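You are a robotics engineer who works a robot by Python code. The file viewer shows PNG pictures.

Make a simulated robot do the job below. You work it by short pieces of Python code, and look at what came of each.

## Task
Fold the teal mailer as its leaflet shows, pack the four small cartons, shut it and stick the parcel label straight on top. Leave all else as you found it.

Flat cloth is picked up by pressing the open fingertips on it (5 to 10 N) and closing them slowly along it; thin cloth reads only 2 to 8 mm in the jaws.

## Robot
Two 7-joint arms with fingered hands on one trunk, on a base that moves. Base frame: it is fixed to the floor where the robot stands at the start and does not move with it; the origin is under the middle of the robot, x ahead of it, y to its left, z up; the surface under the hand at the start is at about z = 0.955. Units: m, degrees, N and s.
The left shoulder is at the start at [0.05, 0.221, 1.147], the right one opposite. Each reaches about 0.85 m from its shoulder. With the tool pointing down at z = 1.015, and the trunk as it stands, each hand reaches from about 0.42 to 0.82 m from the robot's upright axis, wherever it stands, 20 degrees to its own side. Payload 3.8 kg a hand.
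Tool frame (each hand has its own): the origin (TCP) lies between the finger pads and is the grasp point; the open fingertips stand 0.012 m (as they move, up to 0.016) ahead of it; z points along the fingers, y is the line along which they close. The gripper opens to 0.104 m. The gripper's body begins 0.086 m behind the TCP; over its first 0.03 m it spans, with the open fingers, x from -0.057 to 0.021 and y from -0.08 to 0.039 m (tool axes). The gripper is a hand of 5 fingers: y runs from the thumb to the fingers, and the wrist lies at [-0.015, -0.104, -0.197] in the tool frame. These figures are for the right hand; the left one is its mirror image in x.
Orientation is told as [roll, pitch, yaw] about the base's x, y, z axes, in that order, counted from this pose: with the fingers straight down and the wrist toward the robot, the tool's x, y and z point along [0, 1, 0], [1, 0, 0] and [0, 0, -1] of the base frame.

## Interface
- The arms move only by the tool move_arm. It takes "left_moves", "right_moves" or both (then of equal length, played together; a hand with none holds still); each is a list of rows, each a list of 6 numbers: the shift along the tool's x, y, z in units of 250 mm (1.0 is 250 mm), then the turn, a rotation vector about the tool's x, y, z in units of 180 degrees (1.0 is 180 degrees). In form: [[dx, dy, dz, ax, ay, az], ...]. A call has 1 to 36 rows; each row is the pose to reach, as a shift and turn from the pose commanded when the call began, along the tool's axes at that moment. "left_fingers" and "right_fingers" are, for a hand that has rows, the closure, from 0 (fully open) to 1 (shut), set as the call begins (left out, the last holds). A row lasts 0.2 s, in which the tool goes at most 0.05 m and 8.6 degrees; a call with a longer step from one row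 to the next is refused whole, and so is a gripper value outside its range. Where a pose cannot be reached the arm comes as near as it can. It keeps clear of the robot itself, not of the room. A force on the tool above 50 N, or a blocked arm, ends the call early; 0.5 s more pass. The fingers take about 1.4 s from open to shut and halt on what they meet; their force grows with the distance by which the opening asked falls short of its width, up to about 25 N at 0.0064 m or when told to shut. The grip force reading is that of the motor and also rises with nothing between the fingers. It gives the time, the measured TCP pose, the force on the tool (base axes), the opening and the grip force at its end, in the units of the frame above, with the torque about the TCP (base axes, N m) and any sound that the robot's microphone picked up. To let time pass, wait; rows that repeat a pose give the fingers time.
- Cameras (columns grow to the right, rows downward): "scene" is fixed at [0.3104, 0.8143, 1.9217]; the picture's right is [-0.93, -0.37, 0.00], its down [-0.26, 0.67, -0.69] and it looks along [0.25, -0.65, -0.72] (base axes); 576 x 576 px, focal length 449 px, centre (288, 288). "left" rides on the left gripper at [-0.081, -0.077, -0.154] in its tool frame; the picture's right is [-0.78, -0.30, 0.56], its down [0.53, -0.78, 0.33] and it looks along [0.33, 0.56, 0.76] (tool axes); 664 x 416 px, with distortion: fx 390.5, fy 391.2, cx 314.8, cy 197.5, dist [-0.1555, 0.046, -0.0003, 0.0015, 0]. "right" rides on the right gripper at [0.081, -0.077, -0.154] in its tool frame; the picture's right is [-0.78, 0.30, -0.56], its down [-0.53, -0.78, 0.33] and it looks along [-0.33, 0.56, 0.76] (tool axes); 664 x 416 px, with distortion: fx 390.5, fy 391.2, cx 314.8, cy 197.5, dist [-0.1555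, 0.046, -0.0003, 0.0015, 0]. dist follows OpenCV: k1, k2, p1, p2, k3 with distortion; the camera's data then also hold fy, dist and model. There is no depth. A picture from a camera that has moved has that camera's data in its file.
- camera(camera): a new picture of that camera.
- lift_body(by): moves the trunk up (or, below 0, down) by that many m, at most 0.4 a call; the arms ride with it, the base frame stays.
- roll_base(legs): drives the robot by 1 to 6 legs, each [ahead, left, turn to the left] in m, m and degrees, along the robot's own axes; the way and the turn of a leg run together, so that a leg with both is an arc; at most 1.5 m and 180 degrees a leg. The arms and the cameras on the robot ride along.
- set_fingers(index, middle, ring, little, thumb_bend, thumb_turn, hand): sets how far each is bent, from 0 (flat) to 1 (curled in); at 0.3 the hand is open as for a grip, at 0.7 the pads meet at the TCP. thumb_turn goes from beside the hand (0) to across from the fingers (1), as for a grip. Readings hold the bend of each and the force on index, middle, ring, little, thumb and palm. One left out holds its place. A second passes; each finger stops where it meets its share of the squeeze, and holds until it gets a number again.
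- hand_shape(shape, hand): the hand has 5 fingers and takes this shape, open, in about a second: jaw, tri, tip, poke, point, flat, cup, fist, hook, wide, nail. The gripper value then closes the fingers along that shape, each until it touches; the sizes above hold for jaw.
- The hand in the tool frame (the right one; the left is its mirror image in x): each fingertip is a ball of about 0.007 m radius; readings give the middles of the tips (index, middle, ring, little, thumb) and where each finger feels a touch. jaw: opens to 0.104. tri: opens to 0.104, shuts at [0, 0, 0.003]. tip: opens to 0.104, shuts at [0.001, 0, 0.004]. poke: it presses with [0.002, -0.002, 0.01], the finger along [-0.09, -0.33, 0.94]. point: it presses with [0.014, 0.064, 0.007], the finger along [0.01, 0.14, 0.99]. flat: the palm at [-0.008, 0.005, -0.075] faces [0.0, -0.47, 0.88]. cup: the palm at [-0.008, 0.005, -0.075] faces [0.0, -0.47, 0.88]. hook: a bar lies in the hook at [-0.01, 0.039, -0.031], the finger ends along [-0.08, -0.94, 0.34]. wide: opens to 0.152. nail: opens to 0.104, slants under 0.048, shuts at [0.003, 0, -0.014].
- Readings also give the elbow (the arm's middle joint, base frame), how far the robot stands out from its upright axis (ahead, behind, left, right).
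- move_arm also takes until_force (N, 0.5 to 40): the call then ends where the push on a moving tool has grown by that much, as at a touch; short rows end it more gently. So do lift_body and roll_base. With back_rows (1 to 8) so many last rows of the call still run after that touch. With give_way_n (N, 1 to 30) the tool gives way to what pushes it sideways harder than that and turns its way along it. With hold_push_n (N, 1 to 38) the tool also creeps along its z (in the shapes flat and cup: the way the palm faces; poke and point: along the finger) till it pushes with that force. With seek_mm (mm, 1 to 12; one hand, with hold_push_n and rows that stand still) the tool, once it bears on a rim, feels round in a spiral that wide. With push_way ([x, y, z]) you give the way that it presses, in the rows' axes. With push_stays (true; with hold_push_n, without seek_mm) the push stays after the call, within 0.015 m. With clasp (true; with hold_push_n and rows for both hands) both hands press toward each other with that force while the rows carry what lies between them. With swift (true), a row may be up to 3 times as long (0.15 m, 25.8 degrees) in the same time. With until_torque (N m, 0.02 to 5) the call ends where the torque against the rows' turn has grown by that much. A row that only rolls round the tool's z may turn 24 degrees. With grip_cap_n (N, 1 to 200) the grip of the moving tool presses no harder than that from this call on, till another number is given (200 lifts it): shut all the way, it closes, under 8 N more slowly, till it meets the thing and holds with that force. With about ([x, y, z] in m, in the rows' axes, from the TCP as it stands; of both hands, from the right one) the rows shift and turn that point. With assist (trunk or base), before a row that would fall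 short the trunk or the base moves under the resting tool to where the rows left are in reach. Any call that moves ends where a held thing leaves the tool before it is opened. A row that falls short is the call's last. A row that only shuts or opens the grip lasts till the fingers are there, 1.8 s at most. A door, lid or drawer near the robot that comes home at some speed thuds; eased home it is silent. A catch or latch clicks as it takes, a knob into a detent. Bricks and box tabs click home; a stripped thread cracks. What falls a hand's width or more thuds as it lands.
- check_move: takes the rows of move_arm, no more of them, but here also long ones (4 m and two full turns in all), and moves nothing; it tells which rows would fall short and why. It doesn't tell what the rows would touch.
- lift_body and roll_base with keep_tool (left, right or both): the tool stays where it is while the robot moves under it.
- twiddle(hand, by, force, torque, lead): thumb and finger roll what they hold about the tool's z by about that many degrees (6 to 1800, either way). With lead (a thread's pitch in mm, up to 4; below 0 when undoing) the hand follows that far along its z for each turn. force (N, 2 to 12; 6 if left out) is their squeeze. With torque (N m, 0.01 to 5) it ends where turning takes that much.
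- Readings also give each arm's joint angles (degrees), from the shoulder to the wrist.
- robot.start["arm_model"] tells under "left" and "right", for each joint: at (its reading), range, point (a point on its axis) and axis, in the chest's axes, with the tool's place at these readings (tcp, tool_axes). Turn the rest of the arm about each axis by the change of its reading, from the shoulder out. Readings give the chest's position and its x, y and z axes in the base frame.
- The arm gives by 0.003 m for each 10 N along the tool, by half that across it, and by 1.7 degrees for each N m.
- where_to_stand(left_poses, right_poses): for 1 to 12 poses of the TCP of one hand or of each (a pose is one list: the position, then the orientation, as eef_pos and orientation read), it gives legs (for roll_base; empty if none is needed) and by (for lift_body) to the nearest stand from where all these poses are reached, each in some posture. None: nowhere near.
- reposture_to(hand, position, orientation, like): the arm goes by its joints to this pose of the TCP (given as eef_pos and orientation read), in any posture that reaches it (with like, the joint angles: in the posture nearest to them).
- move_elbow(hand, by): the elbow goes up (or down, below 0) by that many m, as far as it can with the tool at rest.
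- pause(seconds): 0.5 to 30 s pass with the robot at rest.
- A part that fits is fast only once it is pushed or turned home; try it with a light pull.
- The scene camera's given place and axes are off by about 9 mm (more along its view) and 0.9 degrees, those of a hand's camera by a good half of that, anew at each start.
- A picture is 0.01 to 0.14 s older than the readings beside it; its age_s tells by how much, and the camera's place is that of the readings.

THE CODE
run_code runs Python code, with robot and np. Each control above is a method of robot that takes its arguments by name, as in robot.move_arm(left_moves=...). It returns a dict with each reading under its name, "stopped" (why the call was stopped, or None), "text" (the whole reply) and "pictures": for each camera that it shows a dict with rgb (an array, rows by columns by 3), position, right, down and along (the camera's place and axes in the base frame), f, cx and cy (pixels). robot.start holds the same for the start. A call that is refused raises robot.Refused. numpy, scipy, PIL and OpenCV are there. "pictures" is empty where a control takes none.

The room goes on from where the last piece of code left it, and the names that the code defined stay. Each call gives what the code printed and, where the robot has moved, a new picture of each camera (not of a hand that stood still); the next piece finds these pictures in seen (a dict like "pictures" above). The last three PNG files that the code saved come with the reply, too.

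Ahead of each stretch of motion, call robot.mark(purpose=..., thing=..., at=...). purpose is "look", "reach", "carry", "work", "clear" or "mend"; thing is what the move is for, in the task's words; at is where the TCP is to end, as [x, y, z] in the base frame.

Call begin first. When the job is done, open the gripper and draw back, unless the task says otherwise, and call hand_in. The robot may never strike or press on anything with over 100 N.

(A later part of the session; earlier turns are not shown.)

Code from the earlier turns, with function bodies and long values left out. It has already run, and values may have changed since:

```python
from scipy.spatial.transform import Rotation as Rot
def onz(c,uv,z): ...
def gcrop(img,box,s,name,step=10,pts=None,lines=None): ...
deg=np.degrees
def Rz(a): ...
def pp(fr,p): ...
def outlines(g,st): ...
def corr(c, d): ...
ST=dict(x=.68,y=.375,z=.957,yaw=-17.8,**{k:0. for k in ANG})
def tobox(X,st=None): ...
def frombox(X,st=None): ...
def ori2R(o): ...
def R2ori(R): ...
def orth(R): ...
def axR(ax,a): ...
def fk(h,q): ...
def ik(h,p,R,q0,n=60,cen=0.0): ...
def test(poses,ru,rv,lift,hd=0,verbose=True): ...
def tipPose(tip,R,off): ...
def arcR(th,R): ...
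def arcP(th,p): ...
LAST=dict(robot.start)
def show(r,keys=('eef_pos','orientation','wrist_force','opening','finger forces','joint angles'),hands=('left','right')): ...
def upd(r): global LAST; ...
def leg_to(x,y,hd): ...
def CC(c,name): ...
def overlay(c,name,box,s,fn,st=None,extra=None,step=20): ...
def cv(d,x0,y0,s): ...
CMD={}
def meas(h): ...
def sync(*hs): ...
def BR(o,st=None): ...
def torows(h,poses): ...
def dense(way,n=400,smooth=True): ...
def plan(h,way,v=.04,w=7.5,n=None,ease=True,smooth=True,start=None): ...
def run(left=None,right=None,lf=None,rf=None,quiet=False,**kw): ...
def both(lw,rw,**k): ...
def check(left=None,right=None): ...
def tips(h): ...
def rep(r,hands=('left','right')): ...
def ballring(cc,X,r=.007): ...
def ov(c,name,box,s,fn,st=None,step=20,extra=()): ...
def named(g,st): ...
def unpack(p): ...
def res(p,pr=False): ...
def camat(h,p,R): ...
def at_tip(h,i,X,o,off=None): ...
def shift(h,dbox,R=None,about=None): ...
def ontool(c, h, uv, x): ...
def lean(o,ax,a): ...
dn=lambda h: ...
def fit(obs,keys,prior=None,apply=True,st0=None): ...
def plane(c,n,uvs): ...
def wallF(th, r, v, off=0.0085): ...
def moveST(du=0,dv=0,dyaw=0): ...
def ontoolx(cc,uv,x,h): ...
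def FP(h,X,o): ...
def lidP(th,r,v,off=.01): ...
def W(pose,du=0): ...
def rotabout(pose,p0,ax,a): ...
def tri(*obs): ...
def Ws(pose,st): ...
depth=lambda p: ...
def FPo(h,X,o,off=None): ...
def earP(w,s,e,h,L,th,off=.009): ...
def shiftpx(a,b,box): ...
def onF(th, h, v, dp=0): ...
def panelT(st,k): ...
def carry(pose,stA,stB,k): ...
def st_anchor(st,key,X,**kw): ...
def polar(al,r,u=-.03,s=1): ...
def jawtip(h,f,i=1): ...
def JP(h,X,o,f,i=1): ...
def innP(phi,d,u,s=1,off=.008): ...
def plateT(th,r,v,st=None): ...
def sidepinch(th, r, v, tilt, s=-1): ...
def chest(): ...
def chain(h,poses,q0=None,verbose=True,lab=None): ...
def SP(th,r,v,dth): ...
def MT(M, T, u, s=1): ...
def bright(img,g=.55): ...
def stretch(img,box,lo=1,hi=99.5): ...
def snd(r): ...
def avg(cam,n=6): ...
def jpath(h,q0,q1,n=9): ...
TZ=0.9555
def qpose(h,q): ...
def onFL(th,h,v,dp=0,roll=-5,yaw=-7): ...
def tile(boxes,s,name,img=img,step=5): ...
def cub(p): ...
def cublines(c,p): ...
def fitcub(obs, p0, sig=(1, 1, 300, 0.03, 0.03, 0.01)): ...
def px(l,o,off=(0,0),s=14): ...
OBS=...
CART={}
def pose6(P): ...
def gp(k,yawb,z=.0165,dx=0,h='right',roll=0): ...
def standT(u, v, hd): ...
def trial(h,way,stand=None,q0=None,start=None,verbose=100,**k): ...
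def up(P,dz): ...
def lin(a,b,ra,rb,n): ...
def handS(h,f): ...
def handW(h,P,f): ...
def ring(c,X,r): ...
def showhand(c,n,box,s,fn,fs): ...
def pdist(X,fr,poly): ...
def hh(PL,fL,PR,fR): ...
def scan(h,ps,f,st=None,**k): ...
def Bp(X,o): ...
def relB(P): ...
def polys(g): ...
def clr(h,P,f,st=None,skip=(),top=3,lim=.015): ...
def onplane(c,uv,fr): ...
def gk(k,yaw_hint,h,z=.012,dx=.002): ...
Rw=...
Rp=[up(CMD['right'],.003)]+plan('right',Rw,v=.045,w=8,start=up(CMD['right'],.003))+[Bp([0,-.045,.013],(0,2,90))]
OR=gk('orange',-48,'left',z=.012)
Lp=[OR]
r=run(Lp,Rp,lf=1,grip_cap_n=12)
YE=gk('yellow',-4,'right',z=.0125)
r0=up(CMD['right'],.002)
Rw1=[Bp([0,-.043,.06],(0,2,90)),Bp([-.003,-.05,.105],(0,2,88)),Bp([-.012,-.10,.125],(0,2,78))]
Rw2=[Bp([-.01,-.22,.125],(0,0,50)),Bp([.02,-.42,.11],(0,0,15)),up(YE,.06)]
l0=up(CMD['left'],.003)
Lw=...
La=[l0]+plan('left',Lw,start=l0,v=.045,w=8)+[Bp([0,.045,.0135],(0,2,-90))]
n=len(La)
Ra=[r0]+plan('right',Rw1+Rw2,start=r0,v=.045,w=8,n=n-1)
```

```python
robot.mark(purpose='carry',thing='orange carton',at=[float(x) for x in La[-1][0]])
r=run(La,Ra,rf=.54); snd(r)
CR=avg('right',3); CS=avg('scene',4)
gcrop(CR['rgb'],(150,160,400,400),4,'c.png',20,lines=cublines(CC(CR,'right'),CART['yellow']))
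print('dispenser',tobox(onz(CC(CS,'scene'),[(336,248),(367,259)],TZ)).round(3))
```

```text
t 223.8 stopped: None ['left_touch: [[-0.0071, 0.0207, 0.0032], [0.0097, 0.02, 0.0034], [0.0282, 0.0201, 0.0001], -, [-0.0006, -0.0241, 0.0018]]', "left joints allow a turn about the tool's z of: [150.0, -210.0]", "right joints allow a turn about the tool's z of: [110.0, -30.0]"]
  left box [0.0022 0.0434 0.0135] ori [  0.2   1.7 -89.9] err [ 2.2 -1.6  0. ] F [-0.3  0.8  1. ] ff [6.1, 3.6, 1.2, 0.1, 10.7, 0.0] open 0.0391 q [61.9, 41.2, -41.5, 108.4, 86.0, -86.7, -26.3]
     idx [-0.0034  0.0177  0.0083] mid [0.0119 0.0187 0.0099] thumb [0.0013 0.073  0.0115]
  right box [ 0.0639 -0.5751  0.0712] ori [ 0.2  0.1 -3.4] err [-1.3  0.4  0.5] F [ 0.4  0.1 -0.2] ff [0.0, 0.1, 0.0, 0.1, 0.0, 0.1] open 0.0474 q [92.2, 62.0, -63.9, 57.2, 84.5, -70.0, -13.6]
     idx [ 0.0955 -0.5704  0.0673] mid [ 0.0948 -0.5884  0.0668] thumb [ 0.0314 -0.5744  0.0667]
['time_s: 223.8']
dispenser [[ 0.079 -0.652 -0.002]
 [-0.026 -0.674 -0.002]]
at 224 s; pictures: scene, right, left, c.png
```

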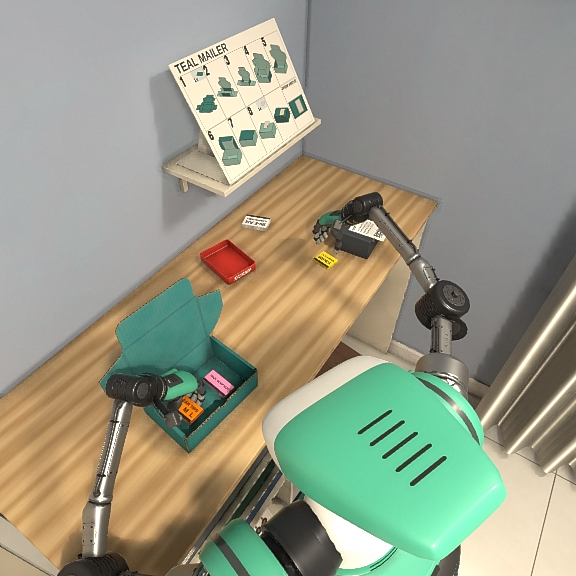

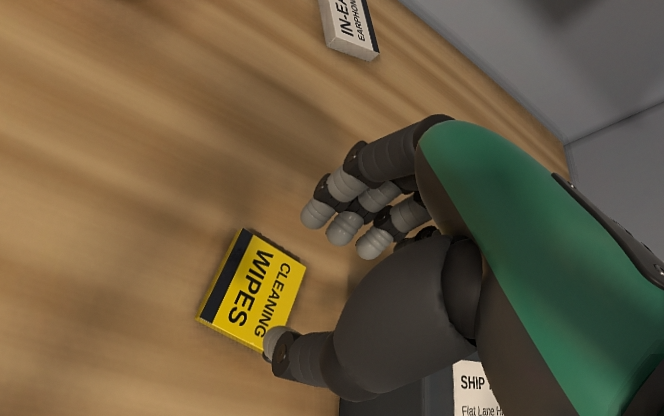

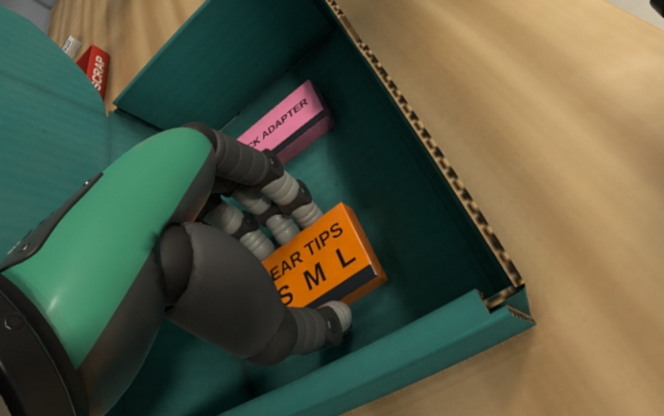

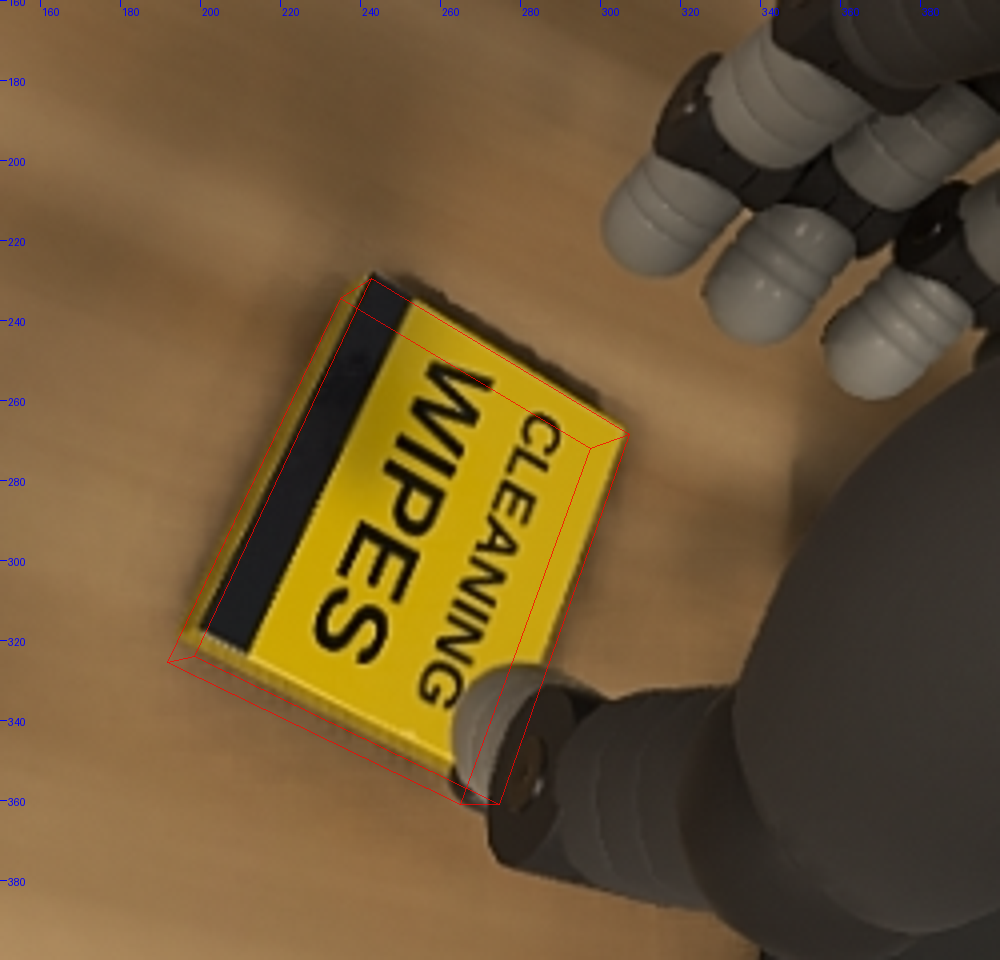

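```python
p,rms=fitcub([('scene',CS,*OBS['yellow'],1.),('right',CR,px([(371,270),(630,430),(198,629)],(150,160),s=4),px([(178,640),(345,292)],(150,160),s=4),1.)],CART['yellow']); print(p.round(4),rms,CART['yellow'].round(4)); CART['yellow']=p
YE=gk('yellow',-4,'right',z=.0122,dx=.008)
l0=up(CMD['left'],.001)
La=[l0]+plan('left',[Bp([0,.042,.06],(0,2,-90)),Bp([-.008,.05,.105],(0,2,-88)),Bp([-.06,.13,.135],(0,0,-78)),Bp([-.11,.22,.135],(0,0,-70))],start=l0,v=.045)
Ra=plan('right',[up(YE,.035),YE],n=len(La)-1)+[YE]
scan('left',La,.46); check(La,Ra); print(len(La))
robot.mark(purpose='reach',thing='yellow carton',at=[float(x) for x in YE[0]])
r=run(La,Ra,lf=.46,rf=.23); snd(r)
```

```text
[ 5.618000e-01 -1.884000e-01  1.576091e+02  5.920000e-02  5.010000e-02
  1.060000e-02] 0.4471809202751635 [ 5.59600e-01 -1.87300e-01  1.57893e+02  6.10000e-02  4.94000e-02
  1.22000e-02]
    left 0 [-0.     0.045  0.014] [('iL:th', -1), ('base:tip1', 1), ('sL:th', 2)]
    left 1 [0.001 0.043 0.036] [('iL:th', 4), ('sL:th', 4), ('oL:th', 11)]
    left 2 [-0.002  0.043  0.078] [('iL:tip4', 15), ('sL:tip4', 15), ('iL:th', 15)]
check: every row is in reach
left fingertips at the last pose, as now bent (base frame): [[0.642, 0.598, 1.089], [0.658, 0.599, 1.09], [0.676, 0.599, 1.093], [0.691, 0.582, 1.105], [0.646, 0.653, 1.09]]
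right fingertips at the last pose, as now bent (base frame): [[0.596, -0.188, 0.964], [0.589, -0.203, 0.964], [0.583, -0.219, 0.968], [0.58, -0.233, 0.98], [0.534, -0.169, 0.964]]
9
t 226.3 stopped: None ['right_touch: [-, [-0.007, 0.0479, 0.0126], -, -, -]', "left joints allow a turn about the tool's z of: [160.0, -30.0]", "right joints allow a turn about the tool's z of: [110.0, -30.0]"]
  left box [-0.11    0.2167  0.1384] ori [  0.1  -0.2 -69.8] err [ 0.  -3.3  3.4] F [-0.4 -0.6  0. ] ff [0.1, 0.1, 0.0, 0.0, 0.0, 0.0] open 0.0565 q [23.1, 70.4, 23.5, 133.6, 111.7, -94.5, -10.0]
     idx [-0.1042  0.182   0.1342] mid [-0.0877  0.1879  0.135 ] thumb [-0.1225  0.2507  0.136 ]
  right box [ 0.068  -0.5716  0.0108] ori [ 0.   0.1 -3.3] err [ 0.  -1.8  0.4] F [-0.1 -0.3 -0.6] ff [0.0, 0.5, 0.1, 0.1, 0.0, 0.2] open 0.0831 q [86.3, 63.2, -67.5, 59.0, 87.3, -61.4, -13.4]
     idx [ 0.1148 -0.5678  0.0064] mid [ 0.1143 -0.5858  0.0067] thumb [ 0.0205 -0.5684  0.0069]
['time_s: 226.3']
at 226 s; pictures: scene, right, left
```

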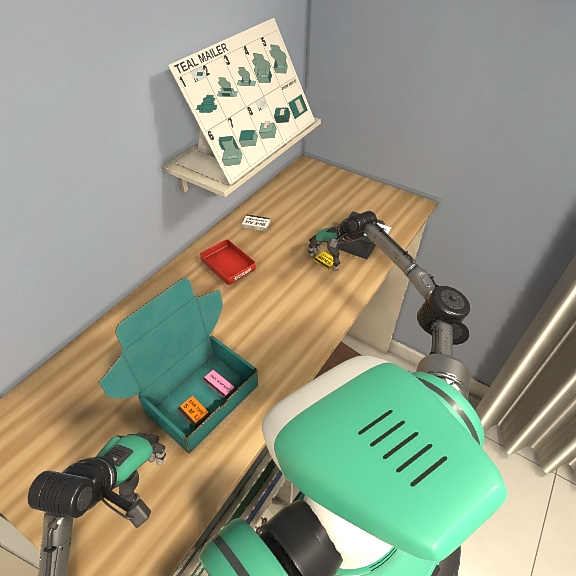

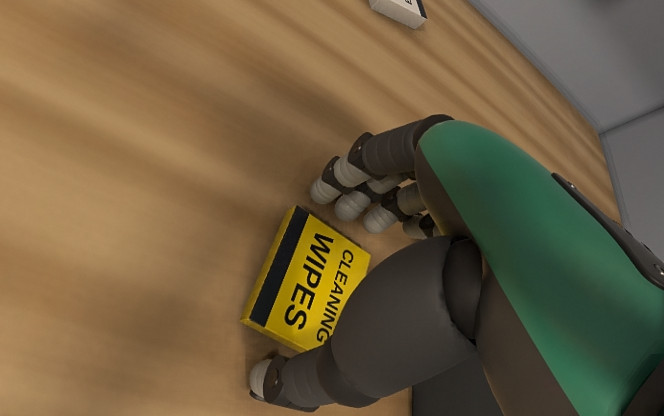

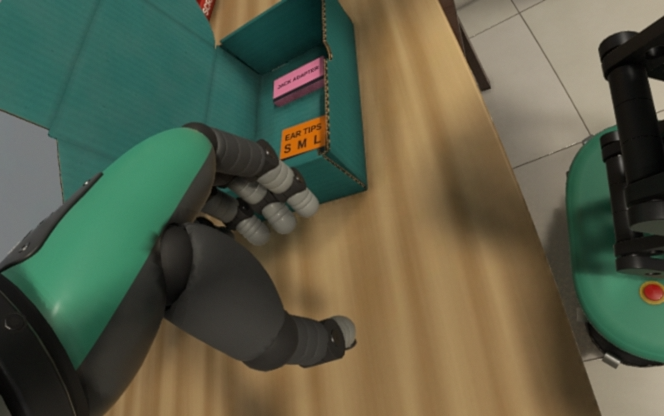

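```python
robot.mark(purpose='reach',thing='yellow carton',at=[float(x) for x in YE[0]])
r=run(None,[YE],rf=1,grip_cap_n=12); print(LAST['right_grip_force'])
CL=avg('left',4); CS=avg('scene',6)
def inbox(k,u,v,yaw,z=0):
    X=frombox([u,v,0]); return np.array([X[0],X[1],ST['yaw']+yaw,CART[k][3],CART[k][4],CART[k][5]+.0018+z])
pk0=inbox('pink',0,-.049,0); or0=inbox('orange',.002,.046,0)
gcrop(bright(CL['rgb'],.7),(200,0,400,210),5,'a.png',20,lines=cublines(CC(CL,'left'),pk0)[:1]+cublines(CC(CL,'left'),or0)[:1])
gcrop(CS['rgb'],(165,355,250,435),12,'b.png',10,lines=cublines(CC(CS,'scene'),pk0)[:1]+cublines(CC(CS,'scene'),or0)[:1])
```

```text
t 228.0 stopped: None ['left_mean force: [0.08, 0.0, 0.18]', 'right_mean force: [0.02, -0.06, 0.25]', 'right_touch: [[0.0058, 0.0239, 0.0051], -, -, -, [0.0002, -0.0386, 0.0029]]', "right joints allow a turn about the tool's z of: [110.0, -30.0]"]
  right box [ 0.0681 -0.5713  0.0108] ori [ 0.   0.1 -3.3] err [ 0.1 -1.6  0.4] F [-0.5 -1.4 -0.7] ff [1.3, 0.2, 0.2, 0.0, 1.4, 0.1] open 0.0599 q [86.3, 63.2, -67.5, 59.1, 87.3, -61.4, -13.3]
     idx [ 0.0965 -0.5671  0.0064] mid [ 0.0984 -0.5841  0.007 ] thumb [ 0.0226 -0.569   0.0077]
10.3
at 228 s; pictures: scene, right, a.png, b.png
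```

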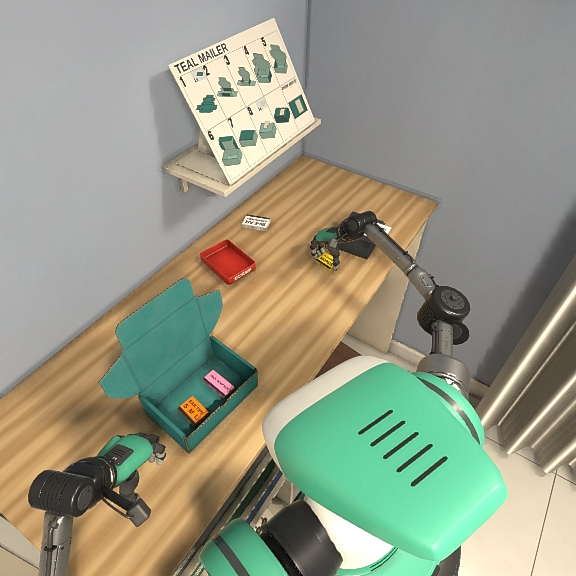

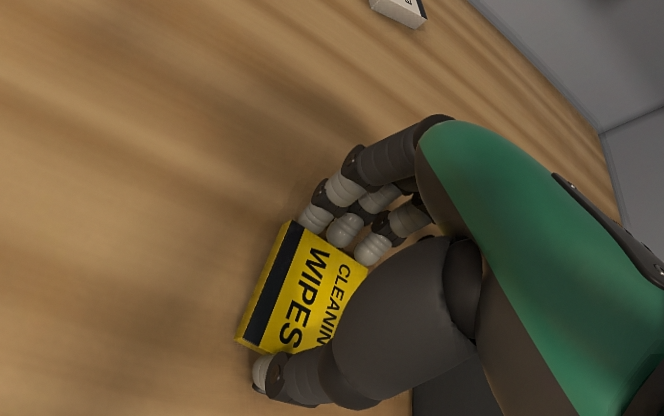

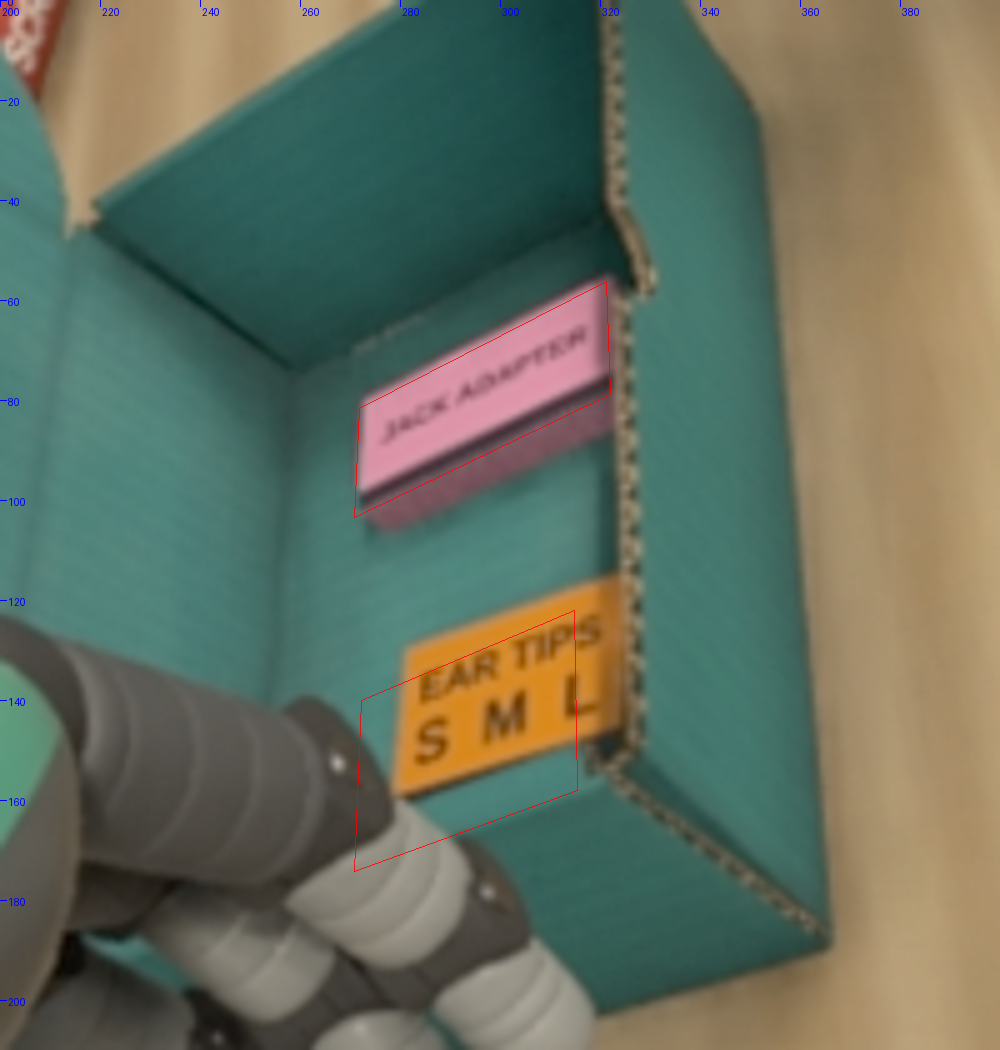

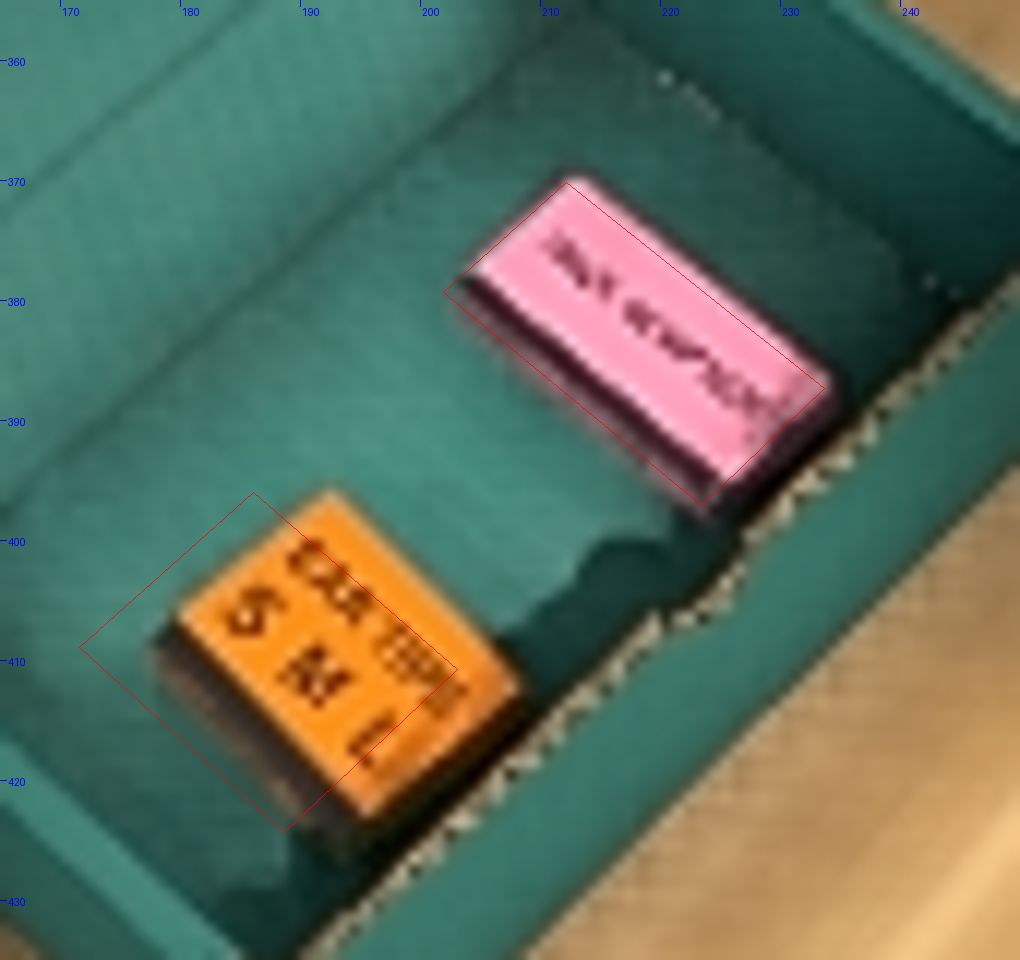

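```python
cc=CC(CS,'scene'); Z0=ST['z']
print('orange',tobox(onz(cc,px([(332,487),(524,686),(335,850),(150,640)],(165,355),s=12),Z0+.012)).round(4)[:,:2])
print('orange L',tobox(onz(CC(CL,'left'),px([(405,648),(620,573)],(200,0),s=5),Z0+.012)).round(4)[:,:2])
print('pink',tobox(onz(cc,px([(577,172),(836,380),(712,498),(452,288)],(165,355),s=12),Z0+.011)).round(4)[:,:2])
print('pink L',tobox(onz(CC(CL,'left'),px([(360,402),(610,272),(612,388),(357,507)],(200,0),s=5),Z0+.011)).round(4)[:,:2])
CR=avg('right',3)
ov(CL,'left',(150,0,400,230),4,'a.png')
gcrop(CR['rgb'],(200,180,420,400),4,'c.png',20)
ov(CS,'scene',(95,270,265,460),6,'b.png')
```

```text
orange [[ 0.0206  0.0131]
 [-0.0399  0.0181]
 [-0.0376  0.0643]
 [ 0.0223  0.0582]]
orange L [[ 0.019   0.0147]
 [-0.0392  0.0191]]
pink [[ 0.0377 -0.0694]
 [-0.0378 -0.0691]
 [-0.0379 -0.0342]
 [ 0.0368 -0.0337]]
pink L [[ 0.0374 -0.0682]
 [-0.0384 -0.0689]
 [-0.038  -0.0334]
 [ 0.0366 -0.0344]]
at 228 s; pictures: a.png, c.png, b.png
```

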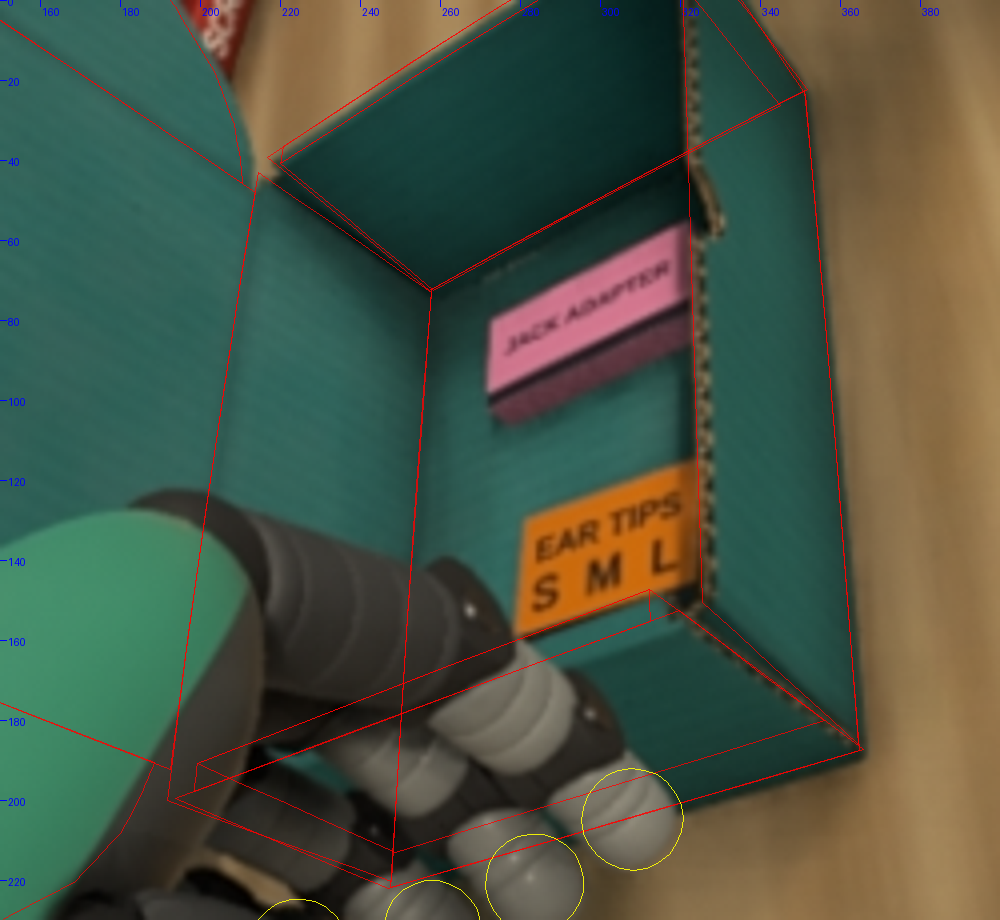

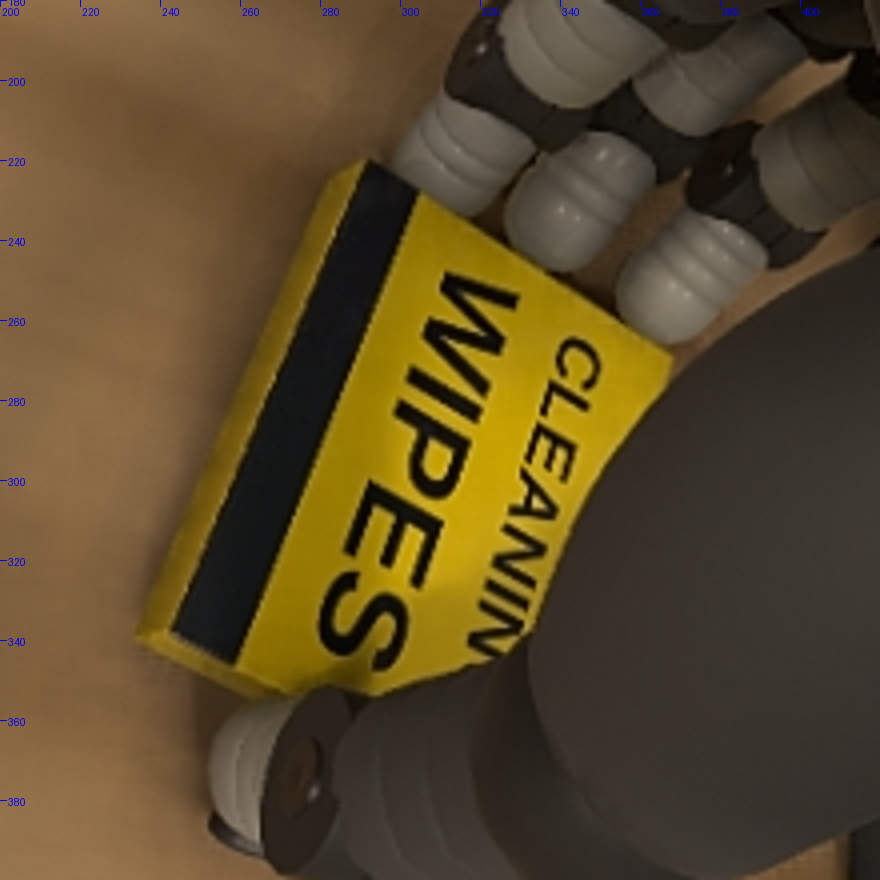

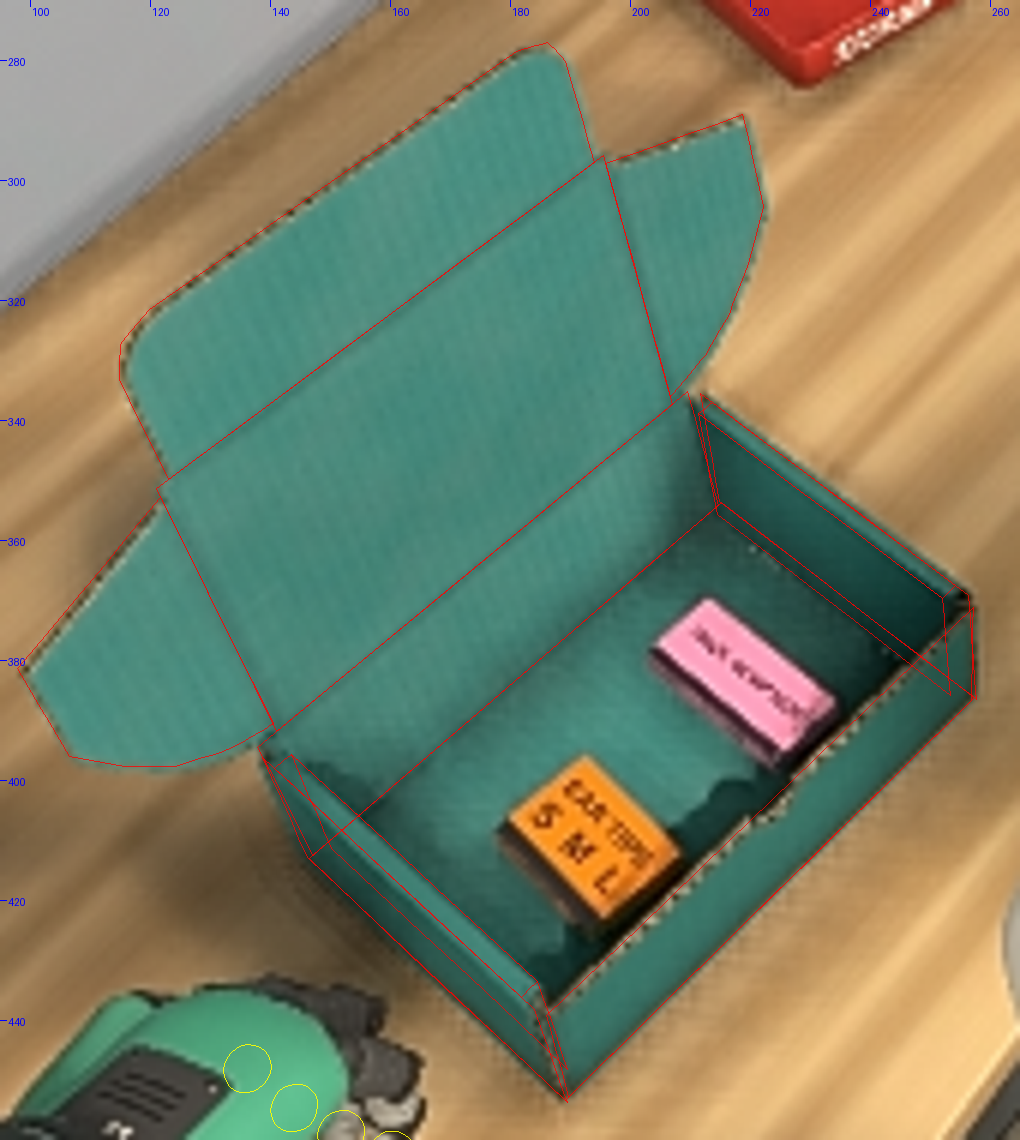

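```python
Pm=meas('right'); Yt=onz(CC(CR,'right'),px([(371,158),(672,355),(170,630)],(200,180),s=4),TZ+.0106); Yl=(Yt-Pm[0])@Pm[1]; print(Yl.round(4))
offR=Pm[0]-CMD['right'][0]; sync('right')
Yc=np.vstack([Yl,Yl[1]+Yl[2]-Yl[0]]); Yb=Yc+[0,0,.0106]
ya=-deg(np.arctan2(Yl[0][0]-Yl[2][0],Yl[0][1]-Yl[2][1])); print('yaw fix',ya)
for ro in (12,-12):
    P=Bp([.005,-.008,.0185],(ro,0,ya)); print(ro,tobox(P[0]+Yb@P[1].T).round(4),tobox(P[0]+Yc@P[1].T).round(4)[:,1])
P=Bp([.005,.002,.0128],(0,0,ya)); print(tobox(P[0]+Yb@P[1].T).round(4), clr('right',P,.32,skip=('base','table')))
```

```text
[[ 0.0158  0.0227  0.002 ]
 [-0.0327  0.0222  0.002 ]
 [ 0.0172 -0.0358  0.0021]]
yaw fix 1.341215506712569
12 [[ 0.0273  0.0106  0.0095]
 [ 0.0279 -0.0369 -0.0006]
 [-0.0312  0.0106  0.0097]
 [-0.0306 -0.0369 -0.0004]] [ 0.0084 -0.0391  0.0084 -0.0391]
-12 [[ 0.0274  0.0054  0.0029]
 [ 0.028  -0.0421  0.013 ]
 [-0.0311  0.0053  0.0025]
 [-0.0305 -0.0421  0.0126]] [ 0.0076 -0.0399  0.0076 -0.0399]
[[ 0.0273  0.0184  0.0002]
 [ 0.028  -0.0302  0.0002]
 [-0.0312  0.0184  0.0001]
 [-0.0305 -0.0302  0.0001]] [('B:f2', 15), ('B:f1', 15)]
at 228 s; pictures: none, as the robot has not moved
```

```python
r0=up(CMD['right'],.003)
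Rw=[up(CMD['right'],.04),Bp([.03,-.42,.11],(0,0,-2)),Bp([-.005,-.2,.125],(-3,0,0)),Bp([0,-.04,.118],(-8,0,1)),Bp([.003,-.008,.08],(-12,0,1)),Bp([.005,-.006,.03],(-13,0,1))]
Ra=[r0]+plan('right',Rw,start=r0,v=.047)+[Bp([.005,-.006,.019],(-13,0,1)),Bp([.005,-.0005,.0187],(-13,0,1)),Bp([.005,.005,.0175],(-9,0,1)),Bp([.005,.004,.0145],(-3,0,1)),Bp([.005,.003,.013],(0,0,1))]
scan('right',Ra,.42,skip=('base','table')); print(len(Ra),min(hh(CMD['left'],.46,b,.42) for b in Ra)); t=check(None,Ra)
if 'every row' in t:
    robot.mark(purpose='carry',thing='yellow carton',at=[float(x) for x in Ra[-1][0]])
    r=run(None,Ra); snd(r)
```

```text
22 0.031825042520222474
check: every row is in reach
right fingertips at the last pose, as now bent (base frame): [[0.72, 0.379, 0.965], [0.718, 0.362, 0.965], [0.71, 0.347, 0.968], [0.702, 0.335, 0.981], [0.649, 0.396, 0.966]]
t 232.9 stopped: None ['right_touch: [[0.0058, 0.0233, 0.0034], [-0.0103, 0.0233, 0.0025], [-0.0292, 0.0229, 0.0022], -, [0.0006, -0.0358, 0.0036]]', "right joints allow a turn about the tool's z of: [130.0, -210.0]"]
  right box [0.0097 0.0037 0.0155] ori [ 0.  -0.4  0.7] err [4.7 0.7 2.5] F [0.6 1.6 5.5] ff [5.7, 4.5, 2.3, 0.0, 11.5, 0.0] open 0.0518 q [94.2, 22.5, -83.2, 110.1, 52.4, -87.2, 76.0]
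     idx [0.0377 0.0099 0.0113] mid [ 0.0379 -0.0055  0.0127] thumb [-0.0314  0.0043  0.0122]
['time_s: 232.9']
at 233 s; pictures: scene, right
```

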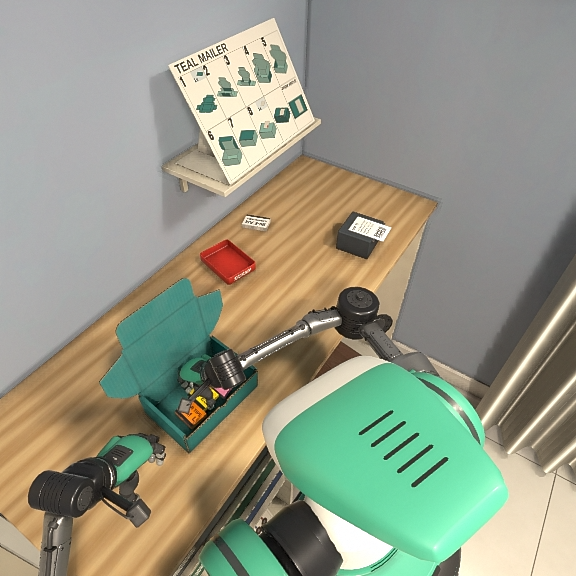

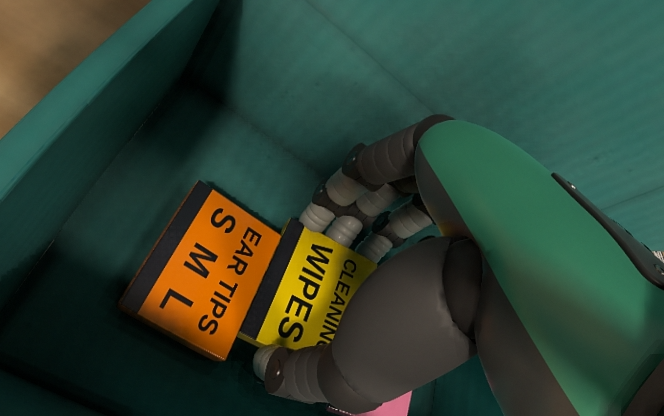

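```python
WH=gk('white',26,'right',z=.0135,dx=.004); print(relB(WH))
E=tobox([[.483,.297,TZ],[.32,-.52,TZ]])[:,:2]; en=np.array([E[0,1]-E[1,1],E[1,0]-E[0,0]]); en/=np.linalg.norm(en); print('edge normal',en,deg(np.arctan2(en[1],en[0])))
OUT=np.array([[.196,.212],[.148,.266],[.227,.144],[.153,.262],[.235,0]]); OUT=np.vstack([OUT,OUT*[1,-1]])
def gap(u,v,hd): return float(np.min(-(((OUT@Rz(hd)[:2,:2].T)+[u,v])-E[0])@en))
x0,y0,h0=LAST['robot x, y, heading']; now=(*tobox([x0,y0,0])[:2],h0-ST['yaw']); print('now',np.round(now,3),gap(*now))
q0=np.array([86.3,63.2,-67.5,59,87.3,-61.4,-13.4])
for hd in (7,15,25):
    for v in (-.25,-.32,-.4):
        u=-.4
        for i in range(3): u+=gap(u,v,hd)-.04
        w,qs=trial('right',[up(WH,.05),WH],stand=(u,v,hd),q0=q0,start=Bp([.12,-.55,.1],(0,0,20)),verbose=0); print(round(u,3),v,hd,'err %.4f'%w,qs[-1].round(0))
cc=CC(CS,'scene'); gcrop(bright(CS['rgb'],.7),(320,195,410,275),12,'a.png',10)
```

```text
(array([ 0.35273341, -0.56774936,  0.0117181 ]), array([ 0.        ,  0.        , 26.46103401]))
edge normal [0.99195495 0.12659141] 7.272667052764112
now [-0.466  0.032 -9.444] 0.02128391553550454
-0.425 -0.25 7 err 0.0218 [ 99.  22. -53.   2.  78. -64. -46.]
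-0.416 -0.32 7 err 0.0000 [ 92.  28. -57.  27.  76. -64. -27.]
-0.406 -0.4 7 err 0.0000 [ 90.  29. -63.  42.  74. -63. -10.]
-0.435 -0.25 15 err 0.0025 [ 95.  36. -50.  11.  76. -66. -43.]
-0.426 -0.32 15 err 0.0000 [ 87.  45. -58.  43.  79. -65. -20.]
-0.415 -0.4 15 err 0.0000 [ 87.  44. -63.  54.  75. -63.  -6.]
-0.45 -0.25 25 err 0.0000 [ 85.  57. -49.  31.  81. -68. -35.]
-0.442 -0.32 25 err 0.0000 [ 81.  61. -54.  51.  81. -65. -18.]
-0.431 -0.4 25 err 0.0000 [ 82.  60. -60.  61.  77. -63.  -4.]
at 233 s; pictures: a.png
```

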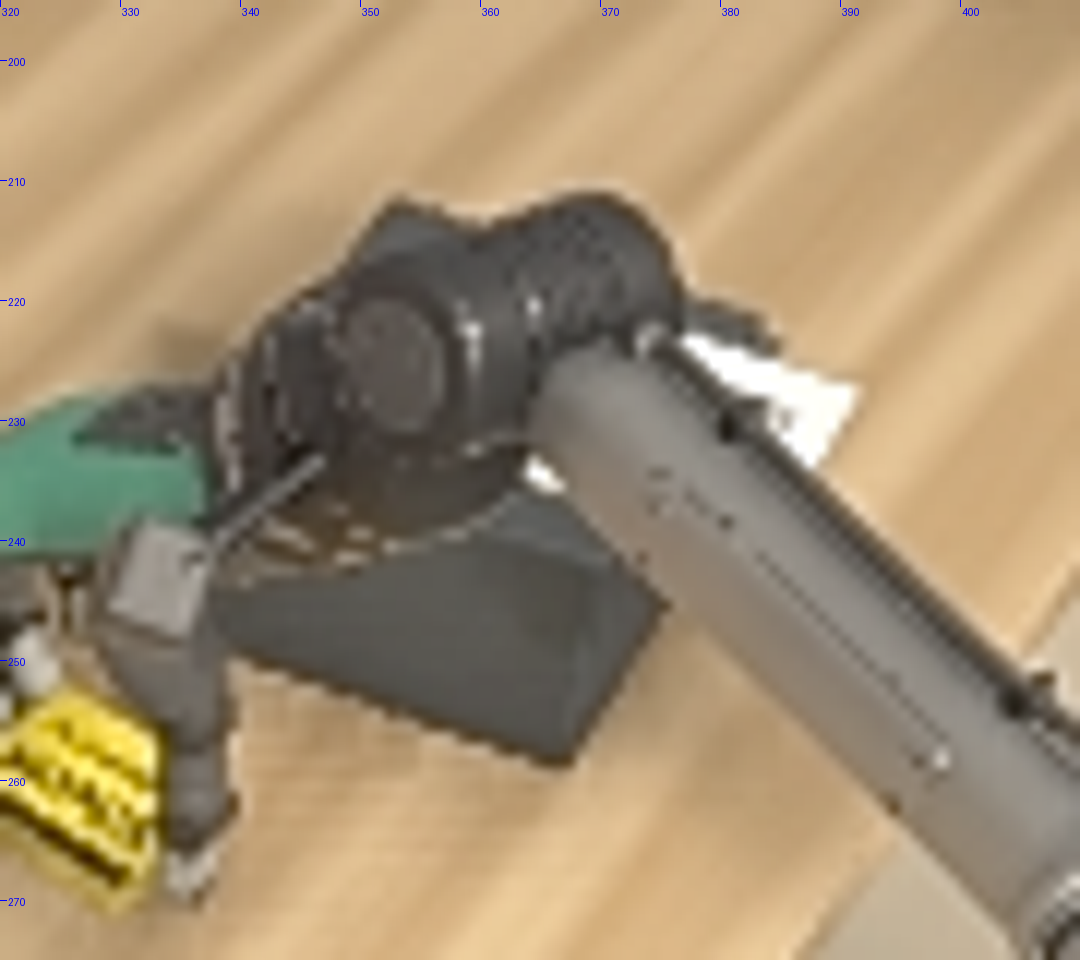

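```python
SB=(-.455,-.335,22); print(gap(*SB)); TB=standT(*SB)
w,qs=trial('right',[Bp([.2,-.56,.065],(0,0,26)),up(WH,.03),WH],stand=SB,q0=q0,start=Bp([.08,-.5,.12],(0,0,24)),verbose=0); print(w,qs[-1].round(0))
r0=up(CMD['right'],.003); pb,ob=relB(CMD['right'])
Rw=[Bp([pb[0],pb[1],.06],ob),Bp([0,-.01,.105],ob),Bp([-.02,-.1,.13],(0,0,0)),TB(Bp([.07,-.46,.125],(0,0,26)))]
Ra=[r0]+plan('right',Rw,start=r0,v=.047); scan('right',Ra,.31,skip=('base','table')); t=check(None,Ra); print(len(Ra),relB(Ra[-1]))
X=frombox([SB[0],SB[1],0]); leg=leg_to(X[0],X[1],ST['yaw']+SB[2]); print(leg)
if 'every row' in t and w<.001:
    robot.mark(purpose='clear',thing='yellow carton',at=[float(x) for x in Ra[-1][0]])
    r=run(None,Ra,rf=.31); snd(r)
    robot.mark(purpose='reach',thing='white carton',at=[float(x) for x in WH[0]])
    def ride(leg):
        a=list(LAST['robot x, y, heading']); r=upd(robot.roll_base(legs=leg)); b=LAST['robot x, y, heading']; R=Rz(b[2]-a[2])
        for h in CMD: CMD[h]=(R@(CMD[h][0]-[a[0],a[1],0])+[b[0],b[1],0],R@CMD[h][1])
        rep(r); return r
    r=ride([leg]); print(LAST['robot x, y, heading'],X)
```

```text
0.059150007947252434
7.119054949124012e-16 [ 86.  50. -55.  39.  78. -65. -22.]
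    right 0 [0.005 0.003 0.016] [('B:f2', 15)]
check: every row is in reach
right fingertips at the last pose, as now bent (base frame): [[0.522, 0.072, 1.078], [0.515, 0.058, 1.079], [0.508, 0.041, 1.082], [0.498, 0.029, 1.094], [0.457, 0.096, 1.079]]
12 (array([-0.08363644, -0.34877063,  0.125     ]), array([ 0.        ,  0.        , -5.44437589]))
[-0.029207164901950574, -0.37042059226824425, 31.444375885305902]
t 235.7 stopped: None ["right joints allow a turn about the tool's z of: [150.0, -190.0]"]
  right box [-0.0829 -0.3488  0.123 ] ori [ 0.1 -0.3 -5.4] err [ 0.7 -0.  -2. ] F [0.3 0.3 0.4] ff [0.0, 0.0, 0.0, 0.0, 0.0, 0.1] open 0.071 q [94.4, 87.5, -60.8, 125.7, 83.6, -79.9, 35.1]
     idx [-0.0407 -0.3476  0.1187] mid [-0.0418 -0.3638  0.1188] thumb [-0.1263 -0.3452  0.1193]
['time_s: 235.7']
t 238.6 stopped: None []
  left box [-0.2503  0.0049  0.1385] ori [ -0.   -0.3 -37.8] err [6.6 0.5 3.5] F [-0.2 -0.2  0. ] ff [0.1, 0.0, 0.0, 0.1, 0.0, 0.1] open 0.0565 q [24.1, 71.1, 23.0, 133.3, 112.4, -94.4, -9.8]
     idx [-0.227  -0.0215  0.1344] mid [-0.2161 -0.0077  0.1351] thumb [-0.2789  0.0272  0.136 ]
  right box [ 0.0739 -0.4611  0.1251] ori [-0.1 -0.2 26.5] err [4.5 1.2 0.1] F [-0.5  1.  -0.1] ff [0.0, 0.0, 0.0, 0.1, 0.1, 0.1] open 0.071 q [94.4, 87.3, -60.8, 125.7, 83.4, -80.1, 35.2]
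     idx [ 0.1091 -0.4377  0.1208] mid [ 0.1167 -0.4521  0.1209] thumb [ 0.0351 -0.4809  0.1215]
[0.1381, 0.1991, 4.3] [0.14373181 0.20801021 0.9572819 ]
at 239 s; pictures: scene, right, left
```

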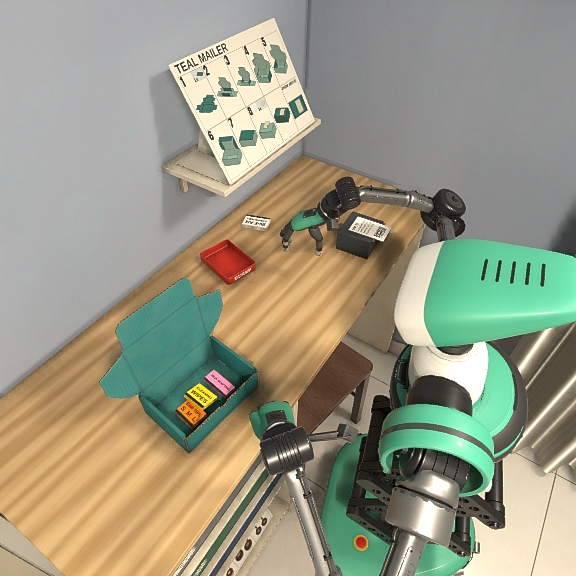

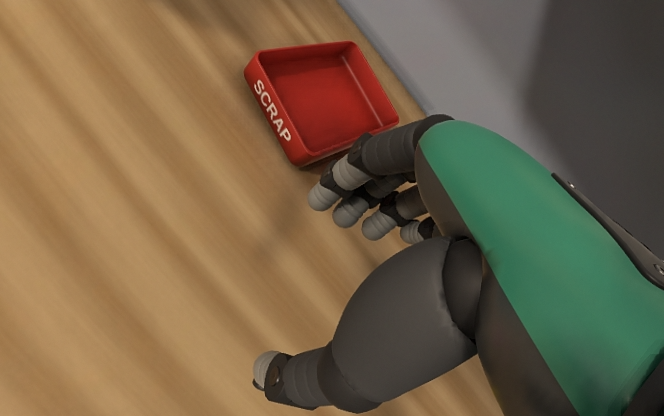

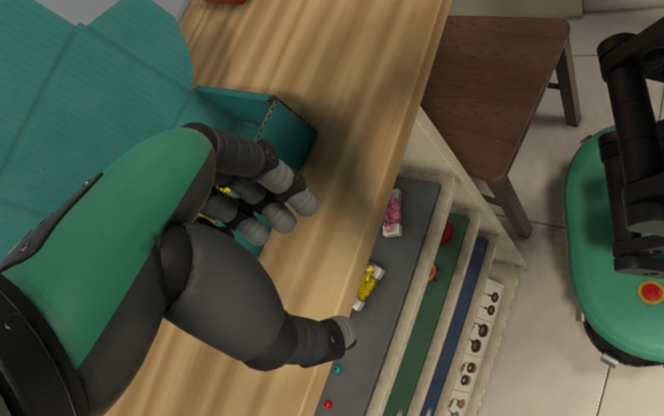

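```python
st0=robot.start; CAMT={}
for h in('left','right'):
    c=st0['pictures'][h]; p=np.array(st0[h+'_eef_pos']); R=ori2R(st0[h+'_orientation']); Rc=np.stack([c['right'],c['down'],c['along']],1)
    CAMT[h]=(R.T@(np.array(c['position'])-p),R.T@Rc); print(CAMT[h][0].round(4))
def settled(h):
    c=robot.camera(camera=h)['pictures'][h]; Rc=np.stack([c['right'],c['down'],c['along']],1); R=Rot.from_matrix(Rc@CAMT[h][1].T).as_matrix()
    return np.array(c['position'])-R@CAMT[h][0],R
def ssync(*hs):
    for h in hs or('left','right'):
        P=settled(h); print(h,'settled-CMD',(Rz(-ST['yaw'])@(P[0]-CMD[h][0])*1000).round(1),'meas-CMD',(Rz(-ST['yaw'])@(meas(h)[0]-CMD[h][0])*1000).round(1)); CMD[h]=P
ssync()
CS=avg('scene',10); cc=CC(CS,'scene')
for z in (1.26,1.285,1.31): print(z,tobox(onz(cc,[(225,192),(321,118),(162,167)],z)).round(3).tolist())
print('wall foot',tobox(onz(cc,[(303,154),(150,296),(0,400)],TZ)).round(3).tolist())
Ra=plan('right',[Bp([.17,-.545,.075],(0,0,26)),Bp([.26,-.572,.05],(0,0,26)),up(WH,.032)],v=.045); chain('right',Ra,verbose=2); check(None,Ra)
gcrop(bright(CS['rgb'],.8),(325,200,405,270),14,'a.png',10)
```

```text
[-0.0816 -0.0767 -0.156 ]
[ 0.0811 -0.0757 -0.1537]
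left settled-CMD [ 8.9 -0.5  1.9] meas-CMD [6.6 0.5 3.5]
right settled-CMD [4.1 1.7 0.9] meas-CMD [4.5 1.2 0.1]
1.26 [[0.238, -0.344, 0.303], [0.298, -0.828, 0.303], [0.45, -0.314, 0.303]]
1.285 [[0.21, -0.32, 0.328], [0.268, -0.785, 0.328], [0.414, -0.291, 0.328]]
1.31 [[0.183, -0.296, 0.353], [0.238, -0.743, 0.353], [0.378, -0.269, 0.353]]
wall foot [[0.525, -1.038, -0.002], [0.366, -0.129, -0.002], [0.367, 0.313, -0.002]]
   0 err 0.000 0.0 [ 92.  89. -60. 124.  83. -78.  32.] elbow [-0.18 -0.79  0.2 ] wrist [-0.   -0.54  0.31]
   2 err 0.000 0.0 [ 85.  91. -61. 113.  84. -70.  20.] elbow [-0.19 -0.79  0.2 ] wrist [ 0.05 -0.59  0.28]
   4 err 0.000 0.0 [ 81.  84. -61.  95.  85. -66.   8.] elbow [-0.16 -0.77  0.19] wrist [ 0.12 -0.62  0.26]
   6 err 0.000 0.0 [ 83.  69. -59.  71.  82. -67.  -5.] elbow [-0.1  -0.72  0.17] wrist [ 0.2  -0.63  0.24]
   8 err 0.000 0.0 [ 90.  52. -57.  42.  78. -68. -18.] elbow [-0.06 -0.65  0.18] wrist [ 0.27 -0.63  0.24]
check: every row is in reach
right fingertips at the last pose, as now bent (base frame): [[0.876, -0.26, 0.995], [0.878, -0.277, 0.994], [0.882, -0.293, 0.997], [0.885, -0.308, 1.011], [0.791, -0.277, 0.996]]
at 239 s; pictures: scene, a.png
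```

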